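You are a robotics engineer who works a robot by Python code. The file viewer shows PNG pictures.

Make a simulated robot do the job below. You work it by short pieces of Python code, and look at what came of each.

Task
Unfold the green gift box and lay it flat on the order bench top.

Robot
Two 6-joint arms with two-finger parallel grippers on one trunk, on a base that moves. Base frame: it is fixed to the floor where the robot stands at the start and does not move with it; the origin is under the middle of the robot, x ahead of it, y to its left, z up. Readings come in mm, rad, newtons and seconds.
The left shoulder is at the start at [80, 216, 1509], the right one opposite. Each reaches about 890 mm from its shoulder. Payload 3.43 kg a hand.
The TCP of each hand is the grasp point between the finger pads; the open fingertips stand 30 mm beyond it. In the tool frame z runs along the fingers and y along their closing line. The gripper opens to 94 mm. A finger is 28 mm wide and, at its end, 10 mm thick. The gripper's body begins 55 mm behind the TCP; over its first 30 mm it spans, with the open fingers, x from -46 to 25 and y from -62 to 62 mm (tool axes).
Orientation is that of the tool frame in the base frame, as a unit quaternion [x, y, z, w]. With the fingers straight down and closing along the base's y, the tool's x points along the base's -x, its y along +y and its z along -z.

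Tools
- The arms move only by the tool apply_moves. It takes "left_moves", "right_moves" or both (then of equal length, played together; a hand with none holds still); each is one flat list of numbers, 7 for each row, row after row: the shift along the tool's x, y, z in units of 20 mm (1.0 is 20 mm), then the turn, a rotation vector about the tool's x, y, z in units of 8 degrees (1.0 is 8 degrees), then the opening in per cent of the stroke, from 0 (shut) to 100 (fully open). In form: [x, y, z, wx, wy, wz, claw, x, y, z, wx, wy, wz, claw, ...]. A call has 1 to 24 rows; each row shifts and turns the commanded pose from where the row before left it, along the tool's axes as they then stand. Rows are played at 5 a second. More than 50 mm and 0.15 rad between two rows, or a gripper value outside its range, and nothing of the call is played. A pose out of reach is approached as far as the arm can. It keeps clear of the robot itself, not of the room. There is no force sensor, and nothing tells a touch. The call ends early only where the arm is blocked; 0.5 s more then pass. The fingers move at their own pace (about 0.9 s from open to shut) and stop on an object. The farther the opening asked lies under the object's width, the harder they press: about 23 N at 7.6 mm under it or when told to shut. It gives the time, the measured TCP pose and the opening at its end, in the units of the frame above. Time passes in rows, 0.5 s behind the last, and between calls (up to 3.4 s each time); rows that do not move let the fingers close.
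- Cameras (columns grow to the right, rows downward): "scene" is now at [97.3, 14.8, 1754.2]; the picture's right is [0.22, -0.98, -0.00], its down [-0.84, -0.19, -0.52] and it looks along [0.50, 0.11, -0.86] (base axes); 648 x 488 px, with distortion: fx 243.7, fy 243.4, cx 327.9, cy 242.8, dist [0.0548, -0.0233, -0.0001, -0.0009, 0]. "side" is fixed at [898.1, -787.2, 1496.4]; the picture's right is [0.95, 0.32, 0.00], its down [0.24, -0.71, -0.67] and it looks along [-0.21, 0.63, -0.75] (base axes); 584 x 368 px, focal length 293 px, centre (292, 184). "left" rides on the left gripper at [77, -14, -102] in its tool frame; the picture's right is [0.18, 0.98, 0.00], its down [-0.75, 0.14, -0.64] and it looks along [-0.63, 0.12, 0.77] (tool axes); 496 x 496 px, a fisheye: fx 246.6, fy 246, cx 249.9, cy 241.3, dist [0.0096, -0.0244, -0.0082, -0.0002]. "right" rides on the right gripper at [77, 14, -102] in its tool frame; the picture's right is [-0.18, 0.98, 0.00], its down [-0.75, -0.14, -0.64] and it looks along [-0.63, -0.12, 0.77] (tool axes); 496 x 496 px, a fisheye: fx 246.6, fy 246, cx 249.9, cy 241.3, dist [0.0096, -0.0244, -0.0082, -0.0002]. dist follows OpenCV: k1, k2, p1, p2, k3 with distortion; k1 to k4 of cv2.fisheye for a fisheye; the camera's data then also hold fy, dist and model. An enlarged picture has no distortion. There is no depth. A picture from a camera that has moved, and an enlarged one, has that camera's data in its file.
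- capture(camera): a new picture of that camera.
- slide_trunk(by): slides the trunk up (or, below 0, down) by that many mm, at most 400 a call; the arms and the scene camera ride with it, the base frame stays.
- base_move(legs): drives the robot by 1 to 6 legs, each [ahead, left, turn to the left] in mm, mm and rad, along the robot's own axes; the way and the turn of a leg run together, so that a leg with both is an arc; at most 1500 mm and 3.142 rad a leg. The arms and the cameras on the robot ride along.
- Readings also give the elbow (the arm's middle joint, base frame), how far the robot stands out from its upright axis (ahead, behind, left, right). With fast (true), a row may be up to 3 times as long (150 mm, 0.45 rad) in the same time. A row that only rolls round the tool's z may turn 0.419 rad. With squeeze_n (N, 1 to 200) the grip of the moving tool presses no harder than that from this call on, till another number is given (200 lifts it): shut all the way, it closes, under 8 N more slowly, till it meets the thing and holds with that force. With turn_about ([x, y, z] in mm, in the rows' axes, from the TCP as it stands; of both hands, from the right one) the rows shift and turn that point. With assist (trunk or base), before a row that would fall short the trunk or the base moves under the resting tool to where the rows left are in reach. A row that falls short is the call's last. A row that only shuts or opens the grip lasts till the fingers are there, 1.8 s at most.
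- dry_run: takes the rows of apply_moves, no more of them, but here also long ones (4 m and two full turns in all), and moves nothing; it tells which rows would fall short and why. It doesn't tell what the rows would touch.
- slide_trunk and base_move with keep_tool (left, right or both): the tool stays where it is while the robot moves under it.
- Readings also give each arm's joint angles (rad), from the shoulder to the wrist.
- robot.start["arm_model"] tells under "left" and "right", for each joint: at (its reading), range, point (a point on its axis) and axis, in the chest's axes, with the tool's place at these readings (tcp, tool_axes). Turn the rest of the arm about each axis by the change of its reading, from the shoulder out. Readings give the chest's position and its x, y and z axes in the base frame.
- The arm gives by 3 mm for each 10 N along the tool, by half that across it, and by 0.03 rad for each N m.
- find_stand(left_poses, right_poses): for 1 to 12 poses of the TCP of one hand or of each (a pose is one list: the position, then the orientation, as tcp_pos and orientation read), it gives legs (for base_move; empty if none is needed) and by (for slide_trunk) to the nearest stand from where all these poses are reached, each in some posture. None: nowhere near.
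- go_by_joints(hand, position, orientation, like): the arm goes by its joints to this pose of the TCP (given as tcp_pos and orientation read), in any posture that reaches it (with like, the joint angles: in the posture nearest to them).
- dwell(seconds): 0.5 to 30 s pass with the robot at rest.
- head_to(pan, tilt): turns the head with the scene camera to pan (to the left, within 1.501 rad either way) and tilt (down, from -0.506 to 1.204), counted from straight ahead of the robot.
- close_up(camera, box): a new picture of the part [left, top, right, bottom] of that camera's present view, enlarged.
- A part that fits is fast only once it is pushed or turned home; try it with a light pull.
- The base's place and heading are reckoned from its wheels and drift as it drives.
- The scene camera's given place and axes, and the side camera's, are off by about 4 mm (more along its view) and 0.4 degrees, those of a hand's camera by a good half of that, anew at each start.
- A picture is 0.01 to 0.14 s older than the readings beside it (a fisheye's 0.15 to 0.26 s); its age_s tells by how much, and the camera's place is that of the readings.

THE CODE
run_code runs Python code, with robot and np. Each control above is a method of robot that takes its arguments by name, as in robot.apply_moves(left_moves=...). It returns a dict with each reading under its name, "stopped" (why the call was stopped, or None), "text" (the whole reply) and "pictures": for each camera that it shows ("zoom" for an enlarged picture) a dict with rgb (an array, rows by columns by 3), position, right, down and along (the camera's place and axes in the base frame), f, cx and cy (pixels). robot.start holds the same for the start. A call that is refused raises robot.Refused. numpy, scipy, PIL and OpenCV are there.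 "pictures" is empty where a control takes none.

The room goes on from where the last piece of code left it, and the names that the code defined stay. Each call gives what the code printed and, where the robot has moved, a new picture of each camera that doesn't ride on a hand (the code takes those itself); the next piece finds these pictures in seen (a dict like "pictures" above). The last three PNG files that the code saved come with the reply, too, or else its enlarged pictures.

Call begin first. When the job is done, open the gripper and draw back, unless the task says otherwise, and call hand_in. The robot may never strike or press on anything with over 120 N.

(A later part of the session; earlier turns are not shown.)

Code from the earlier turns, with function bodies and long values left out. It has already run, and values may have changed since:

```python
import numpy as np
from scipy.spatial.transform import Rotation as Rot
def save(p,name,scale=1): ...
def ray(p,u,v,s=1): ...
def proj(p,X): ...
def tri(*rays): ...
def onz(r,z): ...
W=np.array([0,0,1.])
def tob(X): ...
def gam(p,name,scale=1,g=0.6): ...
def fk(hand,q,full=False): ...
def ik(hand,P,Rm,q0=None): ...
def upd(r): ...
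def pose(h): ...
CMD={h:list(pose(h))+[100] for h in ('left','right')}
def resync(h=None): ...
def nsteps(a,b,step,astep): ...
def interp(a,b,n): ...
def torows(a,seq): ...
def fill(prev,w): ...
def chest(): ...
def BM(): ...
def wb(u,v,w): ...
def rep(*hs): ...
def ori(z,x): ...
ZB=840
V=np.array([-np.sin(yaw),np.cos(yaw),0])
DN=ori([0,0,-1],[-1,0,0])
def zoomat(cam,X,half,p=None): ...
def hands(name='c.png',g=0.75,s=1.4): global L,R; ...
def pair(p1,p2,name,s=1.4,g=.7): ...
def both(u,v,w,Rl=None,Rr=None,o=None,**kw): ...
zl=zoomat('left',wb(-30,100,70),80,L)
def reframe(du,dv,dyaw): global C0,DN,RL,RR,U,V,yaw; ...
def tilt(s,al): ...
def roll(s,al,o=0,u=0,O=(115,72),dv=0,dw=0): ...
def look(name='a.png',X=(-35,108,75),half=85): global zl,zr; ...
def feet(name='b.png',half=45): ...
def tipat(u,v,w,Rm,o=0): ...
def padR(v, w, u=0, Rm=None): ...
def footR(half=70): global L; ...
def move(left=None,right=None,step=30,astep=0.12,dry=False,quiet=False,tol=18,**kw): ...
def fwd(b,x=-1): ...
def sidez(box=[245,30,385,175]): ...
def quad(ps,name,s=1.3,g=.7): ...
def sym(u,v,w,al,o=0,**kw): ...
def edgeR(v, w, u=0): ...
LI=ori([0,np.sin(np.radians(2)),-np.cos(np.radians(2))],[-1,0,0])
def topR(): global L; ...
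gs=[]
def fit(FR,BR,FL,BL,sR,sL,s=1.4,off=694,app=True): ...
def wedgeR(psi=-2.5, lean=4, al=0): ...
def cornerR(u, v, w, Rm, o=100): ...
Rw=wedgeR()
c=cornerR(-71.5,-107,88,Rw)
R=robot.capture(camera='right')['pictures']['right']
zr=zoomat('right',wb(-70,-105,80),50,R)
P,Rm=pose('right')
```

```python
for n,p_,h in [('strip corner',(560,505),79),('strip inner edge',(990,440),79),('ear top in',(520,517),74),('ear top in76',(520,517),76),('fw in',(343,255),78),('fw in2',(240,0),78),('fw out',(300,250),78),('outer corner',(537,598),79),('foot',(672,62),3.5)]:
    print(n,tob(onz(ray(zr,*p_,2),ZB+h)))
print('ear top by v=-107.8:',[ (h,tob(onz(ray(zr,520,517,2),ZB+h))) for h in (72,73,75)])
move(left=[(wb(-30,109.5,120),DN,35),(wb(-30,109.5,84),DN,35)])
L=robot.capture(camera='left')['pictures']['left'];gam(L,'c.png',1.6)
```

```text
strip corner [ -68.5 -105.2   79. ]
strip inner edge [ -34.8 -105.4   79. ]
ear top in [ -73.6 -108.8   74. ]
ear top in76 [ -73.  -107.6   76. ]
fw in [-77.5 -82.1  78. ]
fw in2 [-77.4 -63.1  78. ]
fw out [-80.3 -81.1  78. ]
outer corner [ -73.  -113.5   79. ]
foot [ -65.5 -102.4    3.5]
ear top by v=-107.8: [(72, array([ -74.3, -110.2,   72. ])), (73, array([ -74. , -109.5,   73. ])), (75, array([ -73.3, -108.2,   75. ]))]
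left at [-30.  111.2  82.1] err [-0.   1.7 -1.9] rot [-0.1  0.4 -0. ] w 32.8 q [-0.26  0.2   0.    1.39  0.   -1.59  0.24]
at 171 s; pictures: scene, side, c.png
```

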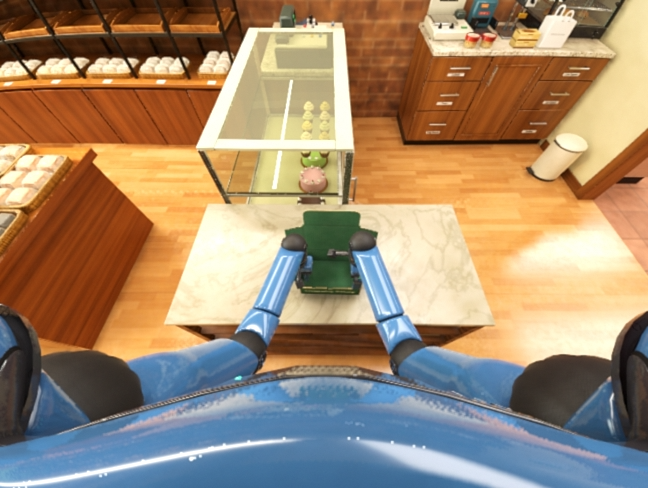

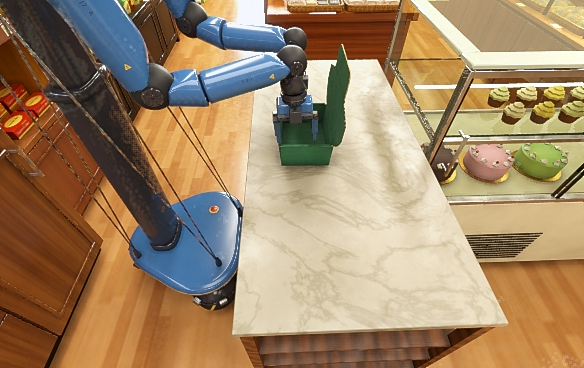

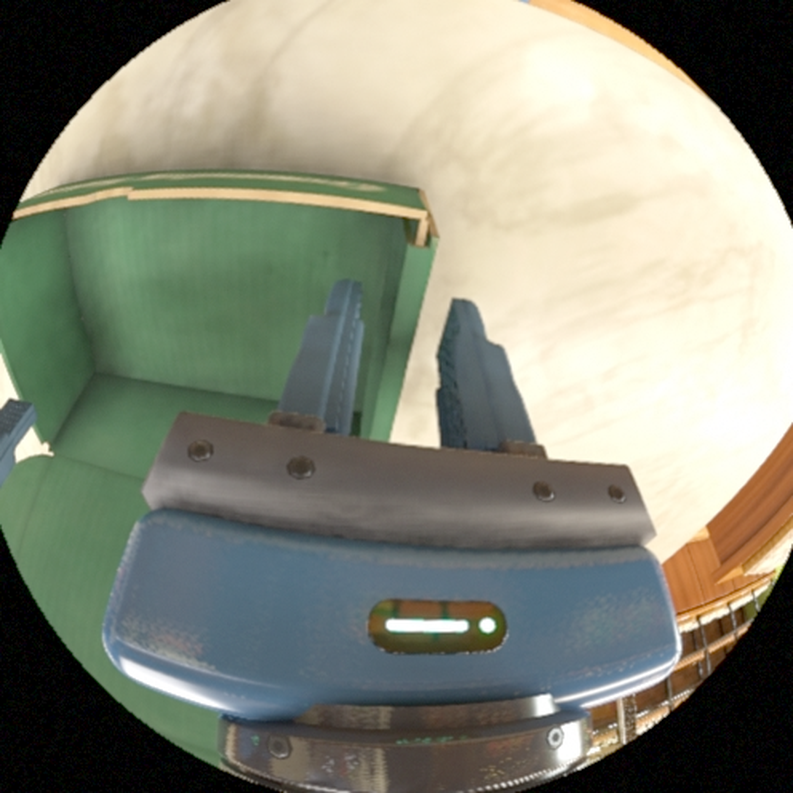

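```python
move(left=[(wb(-30,109,84),DN,0)],squeeze_n=20)
def gapR(name=None,half=42):
    global R,zr
    R=robot.capture(camera='right')['pictures']['right']
    P,Rm=pose('right')
    zr=zoomat('right',P+Rm@np.array([-8,-45,25.]),half,R)
    print('pad corner',tob(P+Rm@np.array([-14,-47,30.])))
    if name: gam(zr,name,2,.6)
    return zr
move(right=[cornerR(-69.5,-107.3,83,Rw)],step=3)
gapR('a.png');
```

```text
left at [-30.6 110.   83.6] err [-0.6  1.  -0.4] rot [-0.1  0.2 -0. ] w 9.4 q [-0.27  0.2   0.    1.39  0.   -1.59  0.25]
right at [-26.2 -92.8 114. ] err [-0.8 -1.5 -2.2] rot [-0.1  0.5 -0.1] w 93.7 q [-0.29  0.16  0.    1.53 -0.02 -1.63  1.84]
pad corner [ -70.6 -108.8   81.2]
at 173 s; pictures: scene, side, a.png
```

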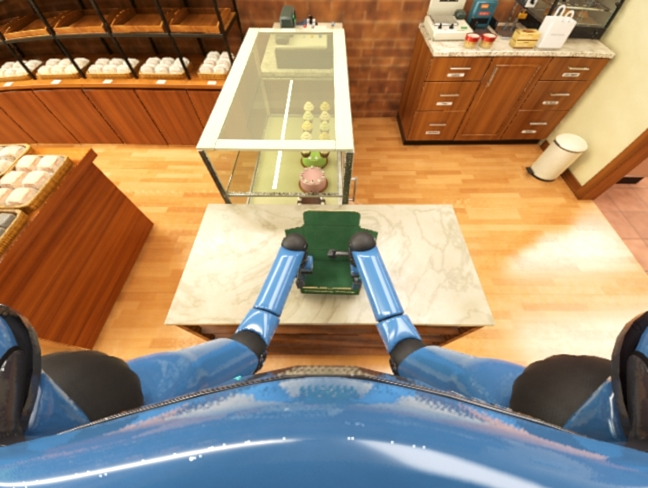

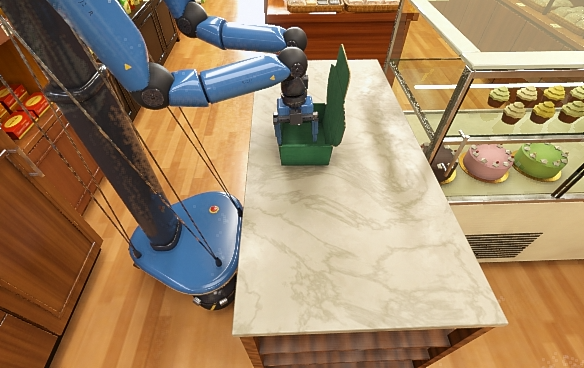

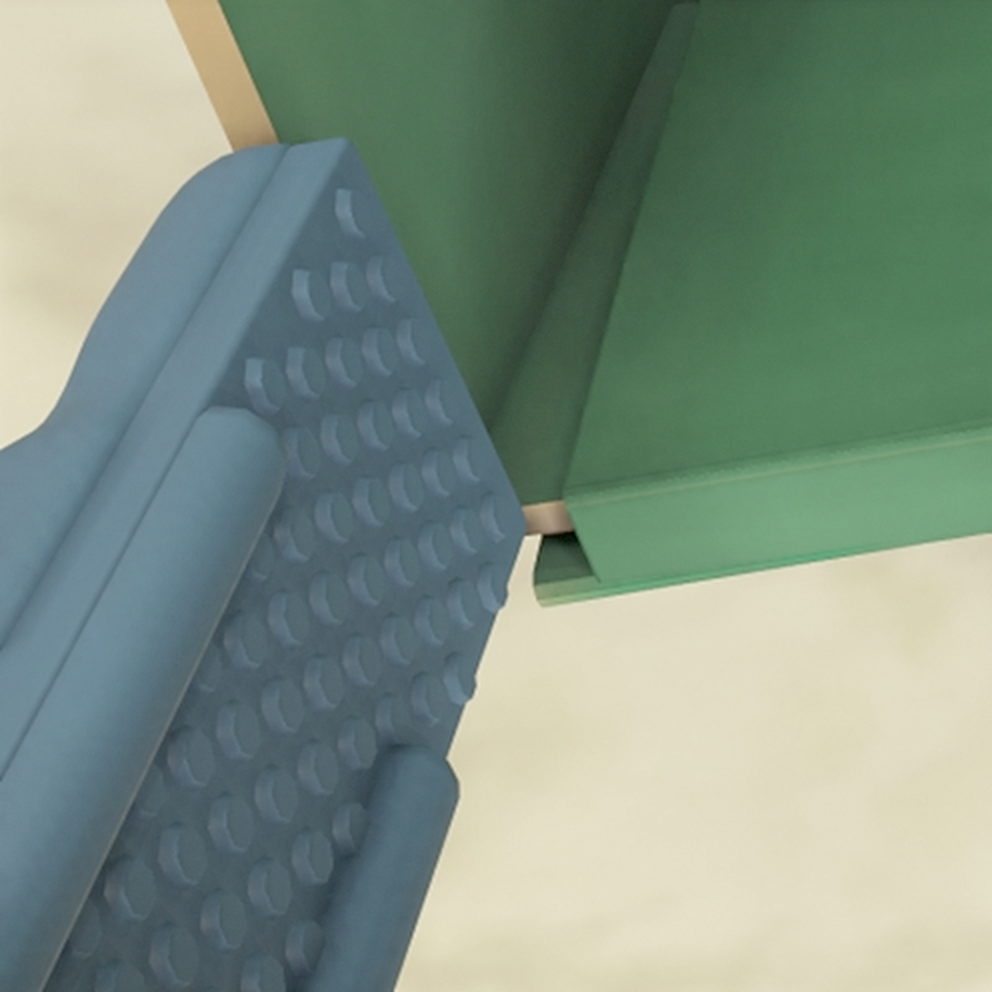

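```python
for n,p_,h in [('pad',(525,520),81.2),('strip corner',(567,495),79),('strip corner78',(567,495),78),('fw in',(277,143),78),('ear in',(545,503),75),('strip inner edge',(990,425),79)]:
    print(n,tob(onz(ray(zr,*p_,2),ZB+h)))
P,Rm=pose('right');print(tob(P+Rm@np.array([-14,47,30.])))
# triangulate with the left camera
L=robot.capture(camera='left')['pictures']['left']
zl=zoomat('left',wb(-70,-105,79),25,L);gam(zl,'a.png',2,.6)
```

```text
pad [ -72.1 -107.2   81.2]
strip corner [ -69.7 -107.3   79. ]
strip corner78 [ -70.1 -108.    78. ]
fw in [-78.6 -80.7  78. ]
ear in [ -72.8 -110.4   75. ]
strip inner edge [ -42.1 -107.1   79. ]
[  23.1 -104.9   87. ]
at 173 s; pictures: a.png
```

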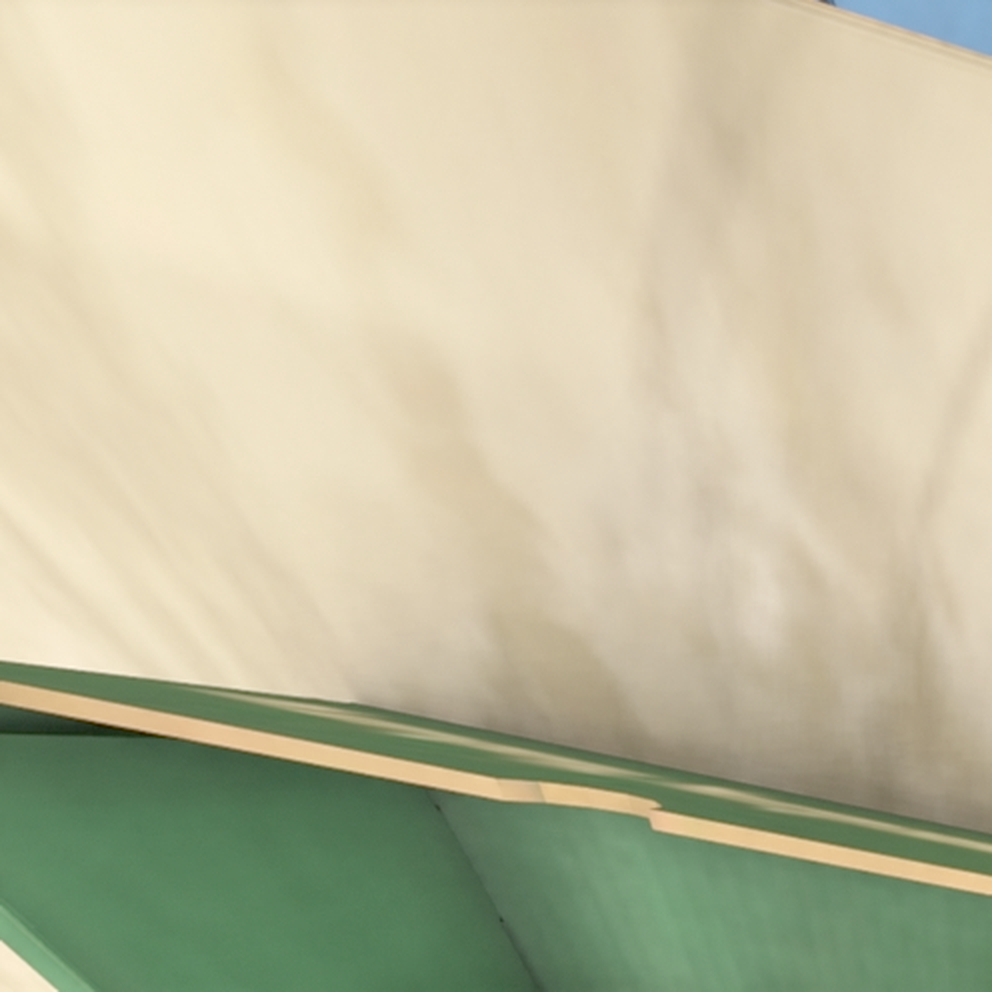

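```python
fs=[]
move(right=[cornerR(-69.5,-110.0,83,Rw)],step=1);fs.append(gapR())
for w in (79,76,73):
    move(right=[cornerR(-69.5+(79-w)*0.05,-110.0,w,Rw)],step=1);fs.append(gapR())
rep('left')
quad(fs,'a.png',1.4,.6)
```

```text
right at [-27.4 -95.7 113.7] err [-2.  -1.7 -2.5] rot [-0.1  0.3 -0.3] w 93.7 q [-0.28  0.16  0.    1.53 -0.02 -1.63  1.83]
pad corner [ -71.8 -111.6   80.8]
right at [-25.5 -95.7 111.3] err [-0.1 -1.7 -0.9] rot [-0.1  0.5 -0.1] w 93.7 q [-0.28  0.17  0.    1.52 -0.02 -1.63  1.83]
pad corner [ -69.9 -111.7   78.5]
right at [-25.  -94.6 111.5] err [ 0.2 -0.6  2.3] rot [-0.2  1.2 -0.1] w 93.4 q [-0.28  0.17  0.    1.51 -0.02 -1.63  1.83]
pad corner [ -69.8 -110.6   79.3]
right at [-26.  -95.  111.3] err [-0.9 -1.   5.1] rot [-0.3  1.3 -0.1] w 93.4 q [-0.28  0.18  0.    1.5  -0.02 -1.64  1.83]
pad corner [ -70.9 -111.1   79.3]
left at [-31.2 110.   83.9] err [-1.2  1.  -0.1] rot [-0.  -0.1  0.1] w 9.0 q [-0.27  0.2   0.    1.39  0.   -1.59  0.25]
at 177 s; pictures: scene, side, a.png
```

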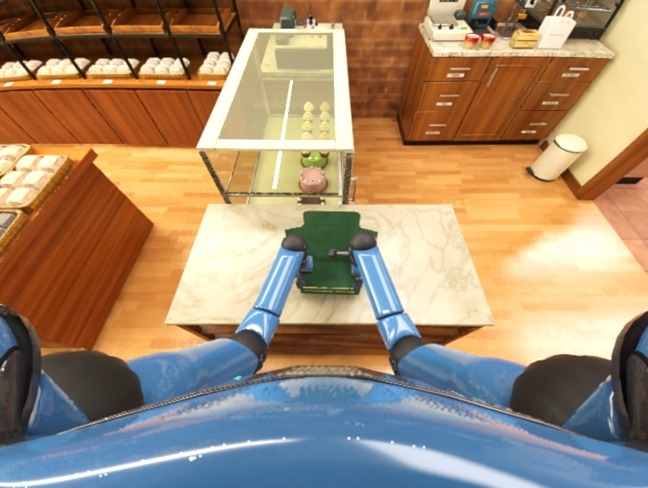

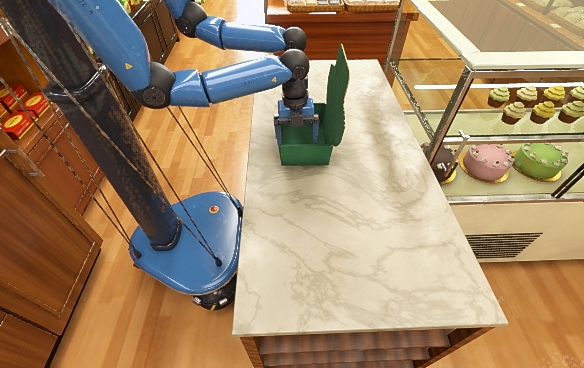

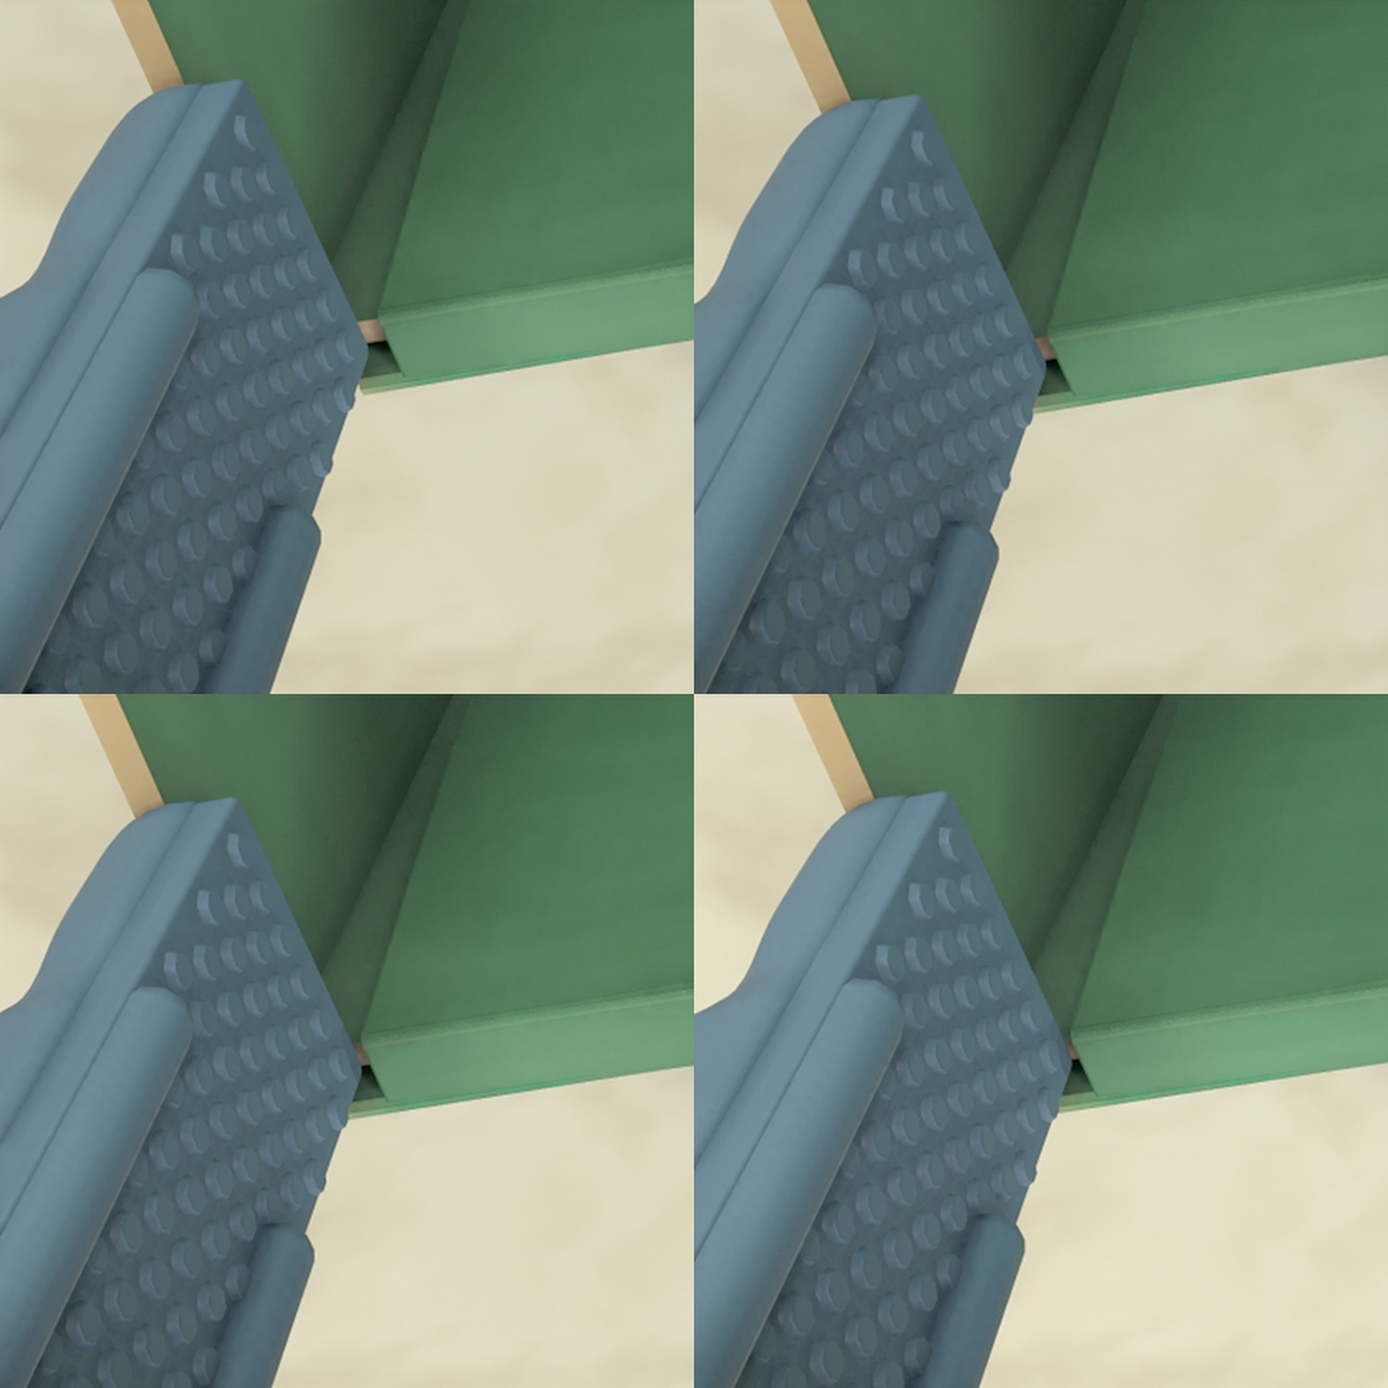

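```python
fs=[]
move(right=[cornerR(-69.5,-110.0,84,Rw)],step=3)
move(right=[cornerR(-62,-103,84,Rw),cornerR(-62,-103,64,Rw)],step=5)
for u in (-66,-69,-72,-75):
    move(right=[cornerR(u,-103,64,Rw)],step=1);fs.append(gapR())
rep('left')
quad(fs,'a.png',1.4,.6)
```

```text
right at [-26.  -95.1 113.8] err [-0.7 -1.1 -3.4] rot [-0.2  0.6 -0.2] w 93.6 q [-0.28  0.16  0.    1.53 -0.02 -1.64  1.83]
right at [-17.7 -87.7  93.6] err [ 0.2 -0.7 -3.6] rot [-0.2  0.4 -0.3] w 93.6 q [-0.29  0.19  0.    1.43 -0.02 -1.56  1.84]
right at [-21.1 -87.5  94.8] err [ 0.8 -0.5 -2.4] rot [-0.1  0.3 -0.3] w 93.1 q [-0.29  0.18  0.    1.44 -0.02 -1.57  1.84]
pad corner [ -65.5 -103.4   61.9]
right at [-24.  -87.9  95. ] err [ 0.9 -0.9 -2.2] rot [ 0.   0.1 -0.3] w 93.3 q [-0.29  0.17  0.    1.46 -0.02 -1.57  1.85]
pad corner [ -68.3 -103.7   61.9]
right at [-27.5 -87.2  94.8] err [ 0.3 -0.2 -2.4] rot [ 0.1  0.1 -0.5] w 93.2 q [-0.3   0.16  0.    1.47 -0.02 -1.57  1.85]
pad corner [ -71.8 -102.7   61.7]
right at [-29.1 -87.4  95.2] err [ 1.8 -0.4 -2. ] rot [ 0.  -0.  -0.7] w 92.8 q [-0.3   0.16  0.    1.48 -0.02 -1.57  1.86]
pad corner [ -73.4 -102.9   62. ]
left at [-31.1 109.1  84.4] err [-1.1  0.1  0.4] rot [-0.2  0.2 -1. ] w 9.5 q [-0.27  0.2   0.    1.39  0.   -1.59  0.23]
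at 183 s; pictures: scene, side, a.png
```

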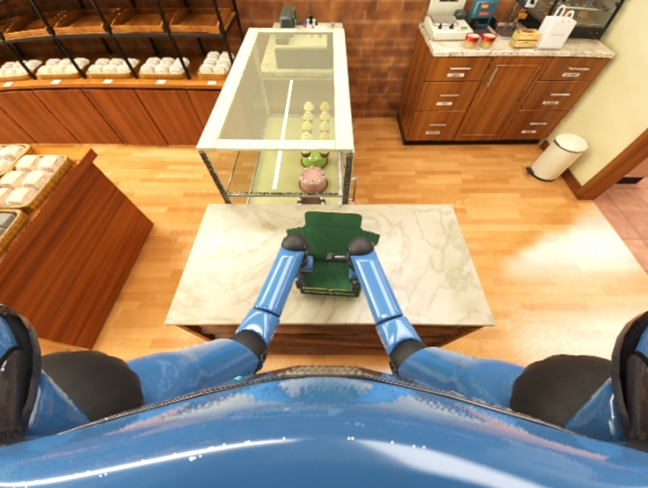

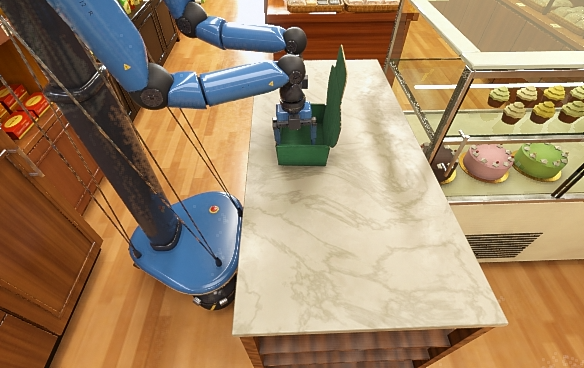

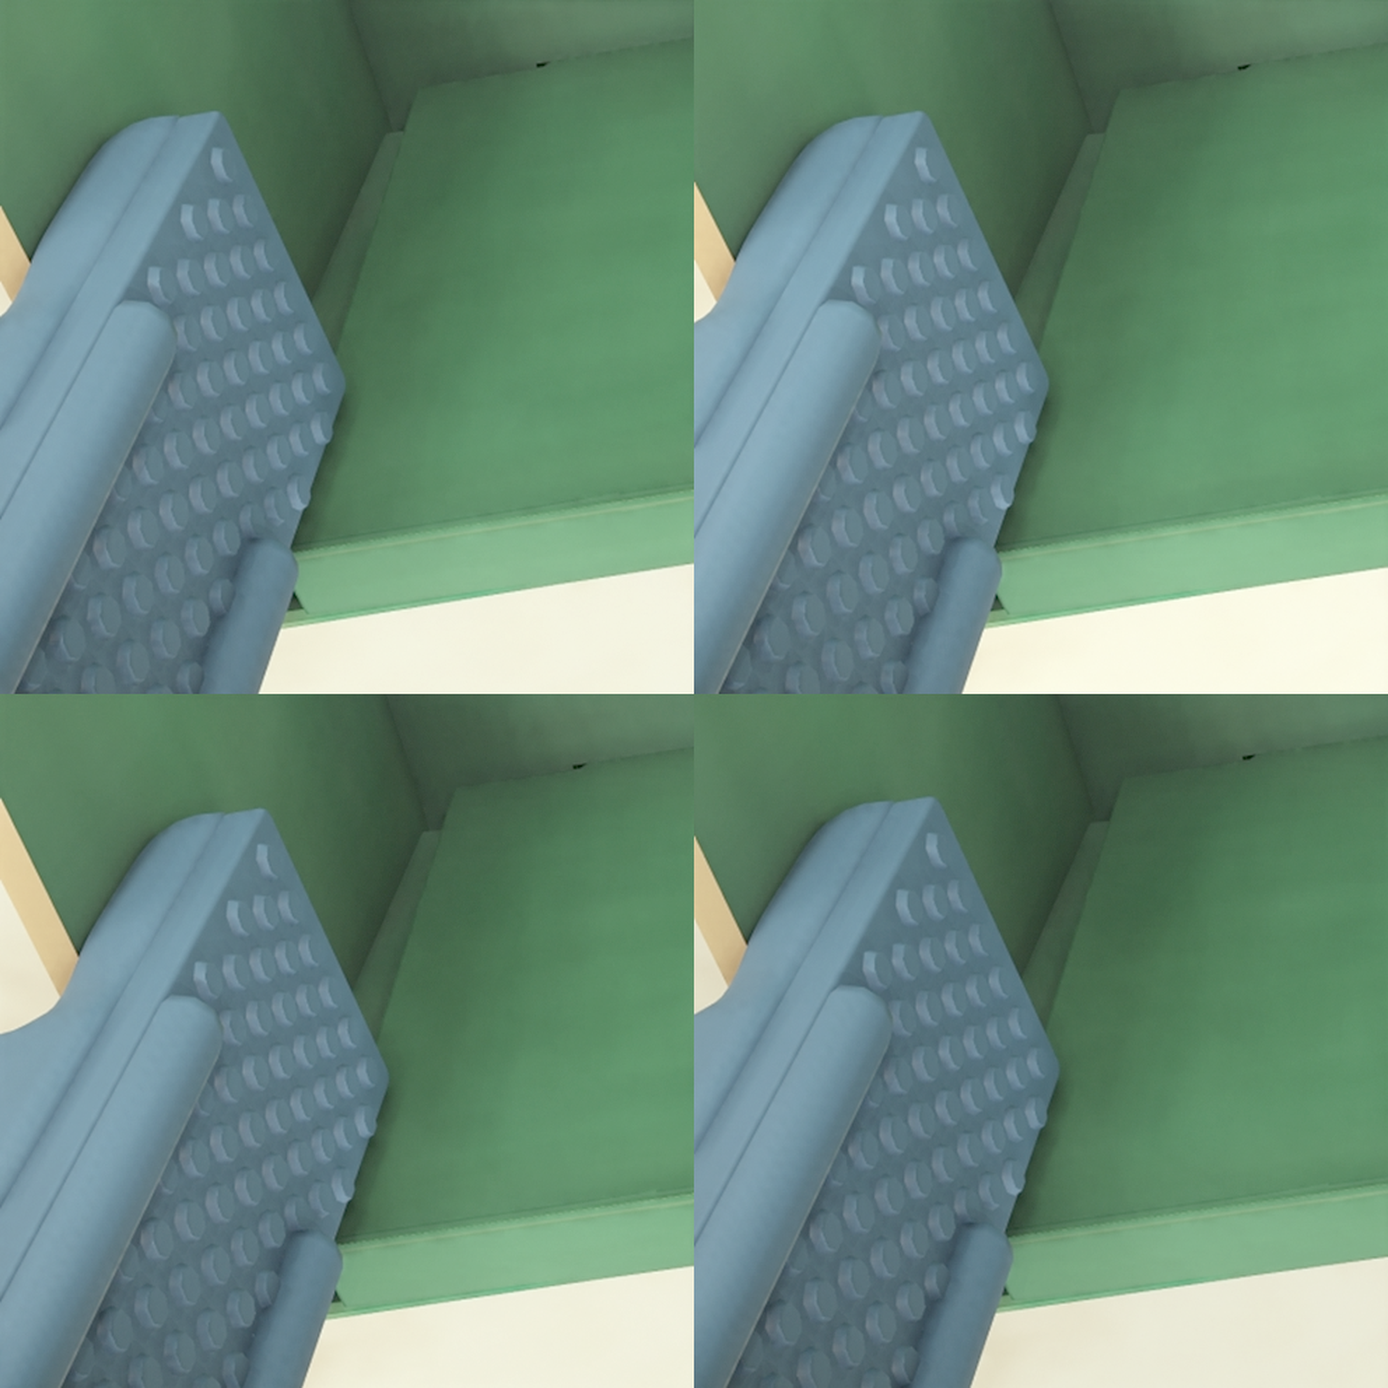

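```python
move(right=[cornerR(-63,-102,64,Rw)],step=3)
move(left=[(None,None,35)])
move(left=[(wb(-30,110,135),DN,50),(wb(-15,115,135),DN,50)],right=[cornerR(-60,-100,105,Rw),(wb(-15,-115,135),DN,50)])
look(X=(-10,100,70),half=95)
```

```text
right at [-18.2 -87.7  94.8] err [ 0.7 -1.8 -2.4] rot [-0.2  0.4 -0.1] w 93.7 q [-0.29  0.19  0.    1.44 -0.02 -1.57  1.84]
left at [-30.5 110.2  83.4] err [-0.5  1.2 -0.6] rot [ 0.   0.2 -0.2] w 33.2 q [-0.27  0.2   0.    1.39  0.   -1.59  0.24]
left at [-14.5 116.5 134.4] err [ 0.5  1.5 -0.6] rot [-0.1  0.1 -0. ] w 47.3 q [-0.25  0.24  0.    1.5   0.   -1.74  0.22]
right at [ -13.  -116.8  132.8] err [ 2.  -1.8 -2.2] rot [ 0.3  0.2 -0.3] w 46.7 q [-0.21  0.22  0.    1.52  0.01 -1.74  0.24]
at 189 s; pictures: scene, side, c.png, a.png
```

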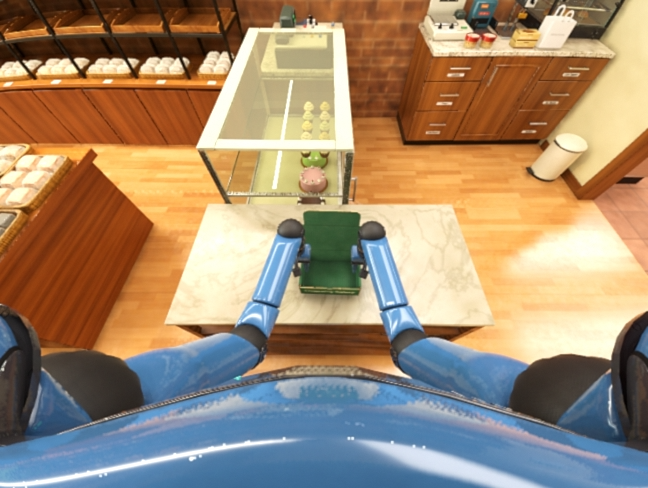

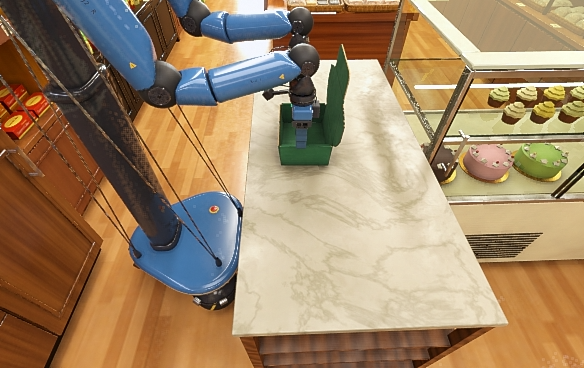

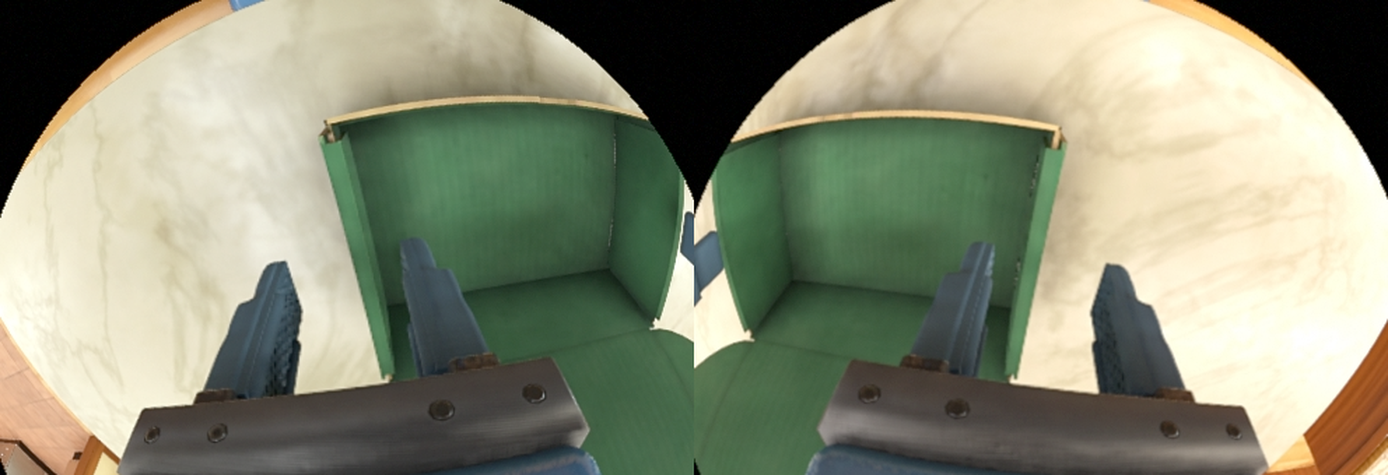

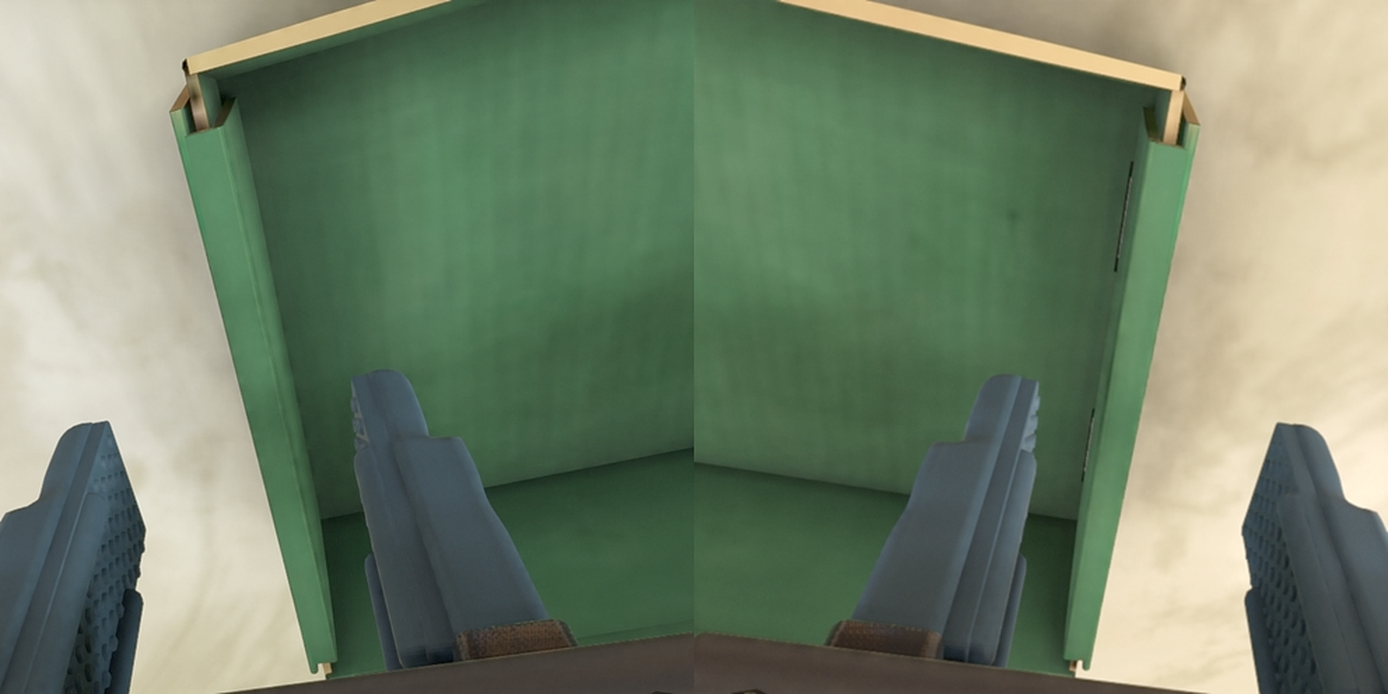

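```python
fit((170,110),(311,672),(1199,125),(1090,671),(222,127),(1149,138))
def pad(s,v,w,al,u=0):
    # inner finger's pad tip edge at (u,s*v,w); gripper fully open
    Rm=tilt(s,al);return (wb(u,s*v,w)-30*Rm[:,2]+s*47*Rm[:,1],Rm,100)
def hookboth(v,w=65,al=14,**kw): return move(left=[pad(1,v,w,al)],right=[pad(-1,v,w,al)],**kw)
hookboth(92,100);hookboth(94,65,step=10)
def slotL(half=32):
    global R
    R=robot.capture(camera='right')['pictures']['right']
    return zoomat('right',wb(0,103,8),half,R)
fs=[slotL()]
for v in (101,103,105):
    hookboth(v,step=1.5);fs.append(slotL())
quad(fs,'a.png',1.3,.55);hands()
```

```text
FR [ -77.3 -119.6   79. ]
BR [  76.  -113.5   79. ]
sR [ -72.9 -110.7   79. ]
FL [-74.9 117.5  79. ]
BL [ 76.4 117.5  79. ]
sL [-71.2 108.7  79. ]
front mid [-76.1   -1.05  79.  ] yaw -0.5978473054389859 1.1472670493446253
left at [  0.8 144.9 117.2] err [ 0.8  0.  -0.5] rot [-0.2  0.1 -0.1] w 94.0 q [-0.06  0.24  0.    1.42  0.25 -1.65  0.07]
right at [  -1.2 -146.7  114.1] err [-1.2 -1.8 -3.6] rot [ 0.4  0.3 -0.2] w 93.4 q [-0.02  0.22  0.    1.44  0.25 -1.65  0.06]
left at [  0.9 145.9  82. ] err [ 0.9 -0.9 -0.7] rot [-0.2  0.2 -0.1] w 94.0 q [-0.06  0.25  0.    1.29  0.25 -1.54  0.04]
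right at [   0.5 -147.1   79. ] err [ 0.5 -0.3 -3.7] rot [ 0.3  0.4 -0.2] w 93.4 q [-0.02  0.23  0.    1.31  0.25 -1.54  0.04]
left at [ -0.5 154.3  82.4] err [-0.5  0.4 -0.3] rot [-0.2  0.2 -0.1] w 93.9 q [-0.04  0.25  0.    1.29  0.25 -1.54  0.02]
right at [   0.  -154.5   78.3] err [ 0.  -0.6 -4.4] rot [ 0.3  0.4 -0.2] w 94.2 q [-0.    0.23  0.    1.31  0.25 -1.54  0.02]
left at [ -0.5 154.3  82.3] err [-0.5 -1.6 -0.4] rot [-0.3  0.2  0. ] w 93.9 q [-0.04  0.25  0.    1.29  0.25 -1.54  0.02]
right at [  -0.6 -156.8   80.2] err [-0.6 -1.  -2.5] rot [ 0.4  0.3 -0.2] w 94.3 q [-0.    0.23  0.    1.31  0.25 -1.54  0.02]
left at [ -0.6 154.6  82.2] err [-0.6 -3.3 -0.5] rot [-0.4  0.2 -0.1] w 93.9 q [-0.04  0.25  0.    1.29  0.25 -1.54  0.01]
right at [  -0.8 -156.8   80.1] err [-0.8  1.1 -2.6] rot [ 0.5  0.4 -0.2] w 94.3 q [ 0.    0.23  0.    1.31  0.25 -1.54  0.02]
at 193 s; pictures: scene, side, a.png, c.png
```

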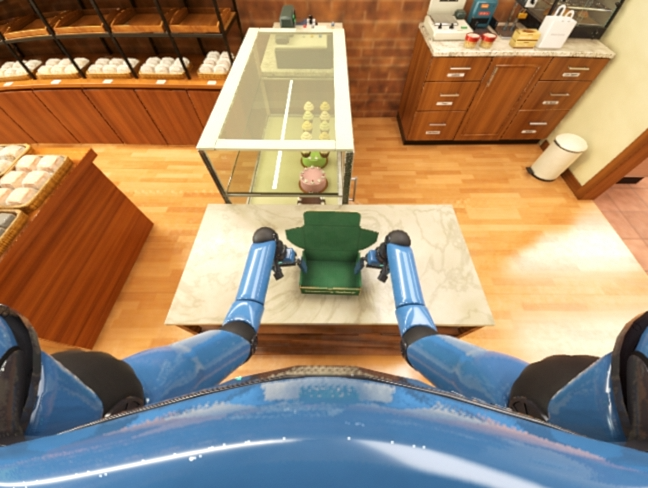

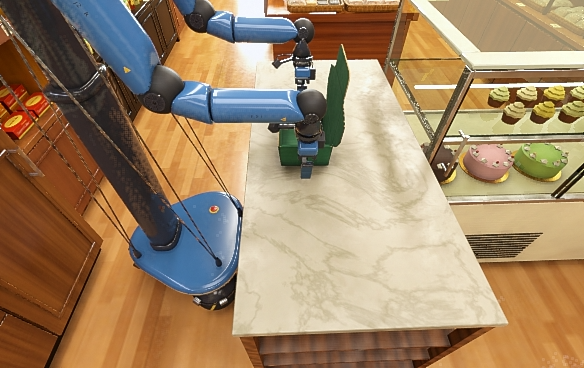

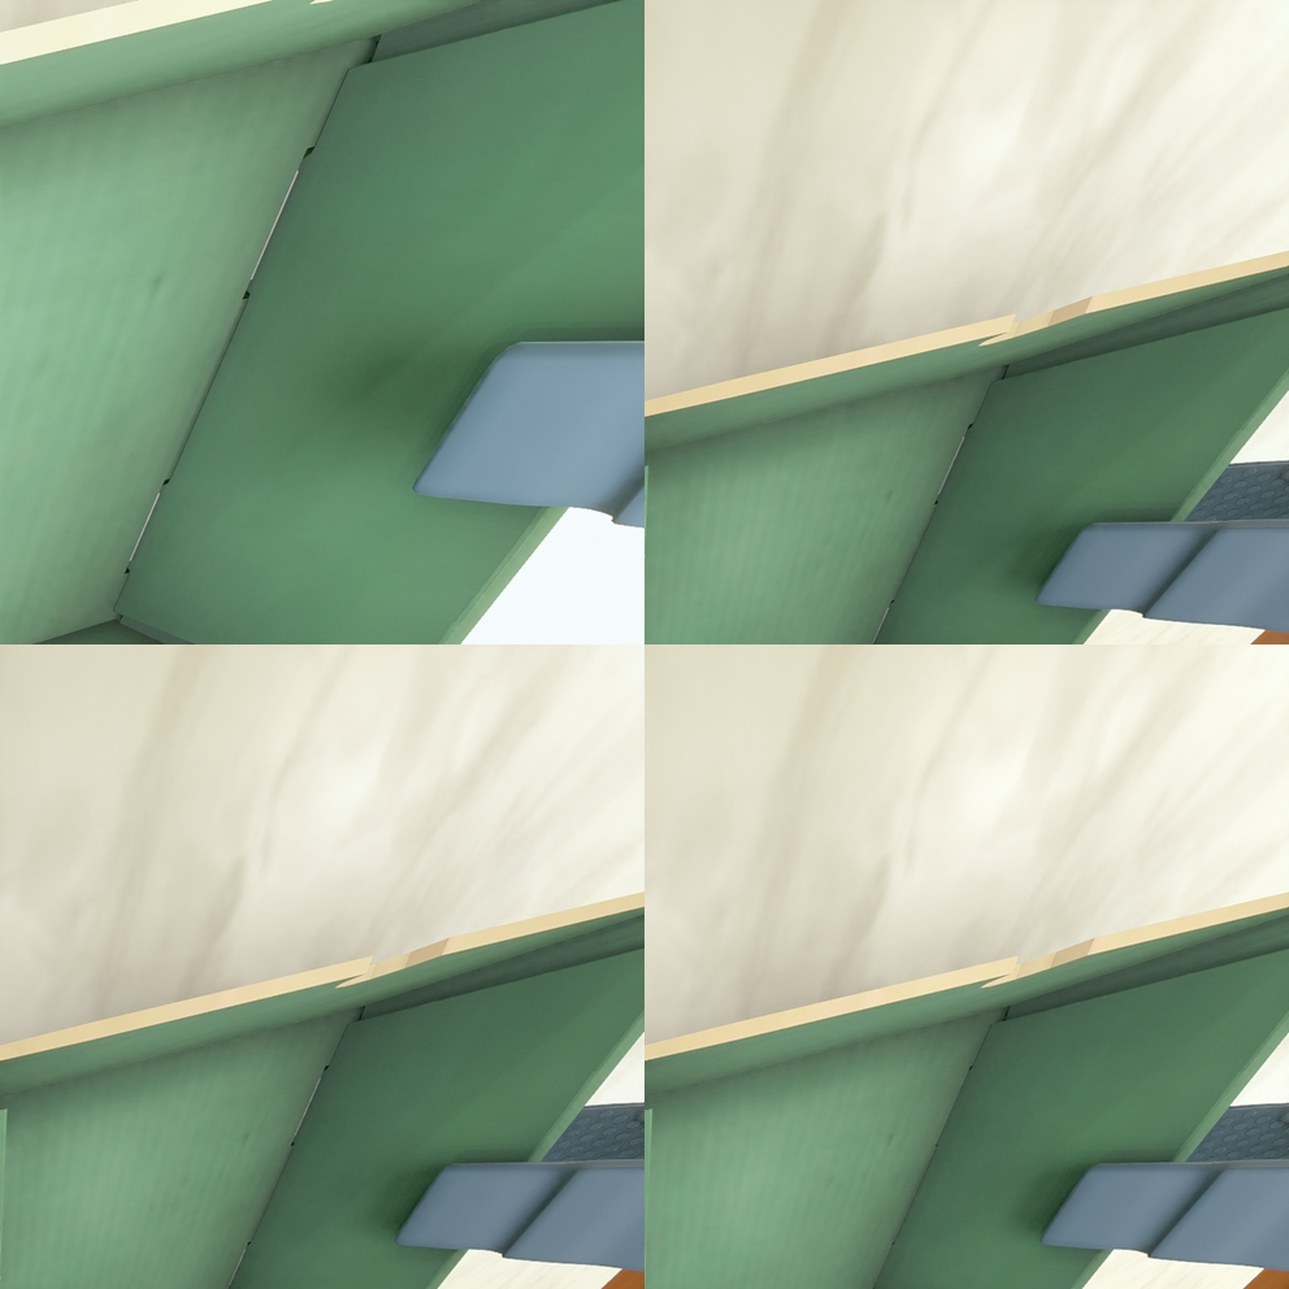

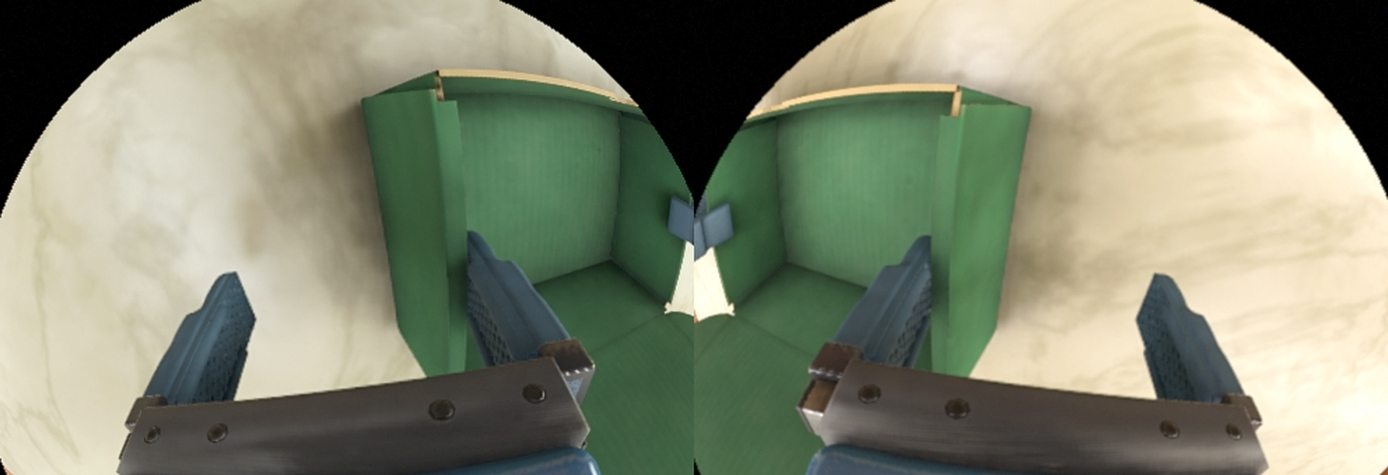

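```python
CMD['right'][0]=CMD['right'][0]-3.0*W-0.8*V;CMD['left'][0]=CMD['left'][0]-0.5*W+0.5*V
def spread(): return (pose('left')[0]-pose('right')[0])@V
prev=None
for v in (107,109,111,113,115,117):
    hookboth(v,w=66.5,step=1.5)
    s_=spread();e=(CMD['left'][0]-CMD['right'][0])@V-s_
    print(' spread',round(s_,1),'load N',round(e/2/0.26))
    if prev is not None and e<prev-1: break
    prev=e
hands();feet(half=32)
```

```text
left at [  0.2 156.1  84. ] err [ 0.2 -3.7 -0.2] rot [-0.5  0.2 -0.2] w 94.0 q [-0.04  0.25  0.    1.3   0.25 -1.54  0.01]
right at [   0.5 -155.9   82.8] err [ 0.5  3.9 -1.4] rot [ 0.5  0.5 -0.2] w 94.1 q [-0.    0.23  0.    1.33  0.25 -1.56  0.02]
 spread 312.1 load N 15
left at [  0.6 156.   84.4] err [ 0.6 -5.9  0.2] rot [-0.6  0.2 -0.4] w 94.0 q [-0.04  0.25  0.    1.3   0.26 -1.55  0.01]
right at [   1.  -155.3   82.7] err [ 1.   6.6 -1.5] rot [ 0.6  0.5 -0.2] w 94.1 q [ 0.    0.23  0.    1.33  0.26 -1.56  0.02]
 spread 311.2 load N 24
left at [1.000e-01 1.563e+02 8.380e+01] err [ 0.1 -7.6 -0.4] rot [-0.8  0.1 -0.4] w 94.0 q [-0.04  0.25  0.    1.3   0.26 -1.54  0.01]
right at [   0.6 -155.1   82.7] err [ 0.6  8.7 -1.5] rot [ 0.7  0.3 -0.2] w 94.1 q [ 0.    0.23  0.    1.33  0.26 -1.56  0.01]
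 spread 311.4 load N 31
left at [ -0.  156.4  84. ] err [-0.  -9.4 -0.2] rot [-0.8  0.1 -0.3] w 94.0 q [-0.04  0.25  0.    1.3   0.26 -1.55  0.01]
right at [   0.9 -155.1   82.4] err [ 0.9 10.7 -1.8] rot [ 0.8  0.3 -0.1] w 94.1 q [ 0.    0.23  0.    1.32  0.26 -1.56  0.01]
 spread 311.6 load N 39
left at [  0.2 156.   84.1] err [  0.2 -11.8  -0.1] rot [-0.9  0.2 -0.4] w 94.0 q [-0.04  0.25  0.    1.3   0.26 -1.55  0.01]
right at [   0.5 -155.6   83.1] err [ 0.5 12.3 -1.1] rot [ 0.9  0.4 -0.1] w 94.1 q [ 0.    0.22  0.    1.33  0.26 -1.56  0.01]
 spread 311.6 load N 46
left at [ -0.2 156.   84.3] err [ -0.2 -13.8   0.1] rot [-1.   0.2 -0.4] w 94.3 q [-0.04  0.25  0.    1.3   0.26 -1.55  0.01]
right at [  -0.3 -156.    83.1] err [-0.3 13.9 -1.1] rot [ 1.   0.4 -0.1] w 94.1 q [ 0.    0.23  0.    1.32  0.26 -1.56  0.01]
 spread 312.0 load N 53
at 198 s; pictures: scene, side, c.png, b.png
```

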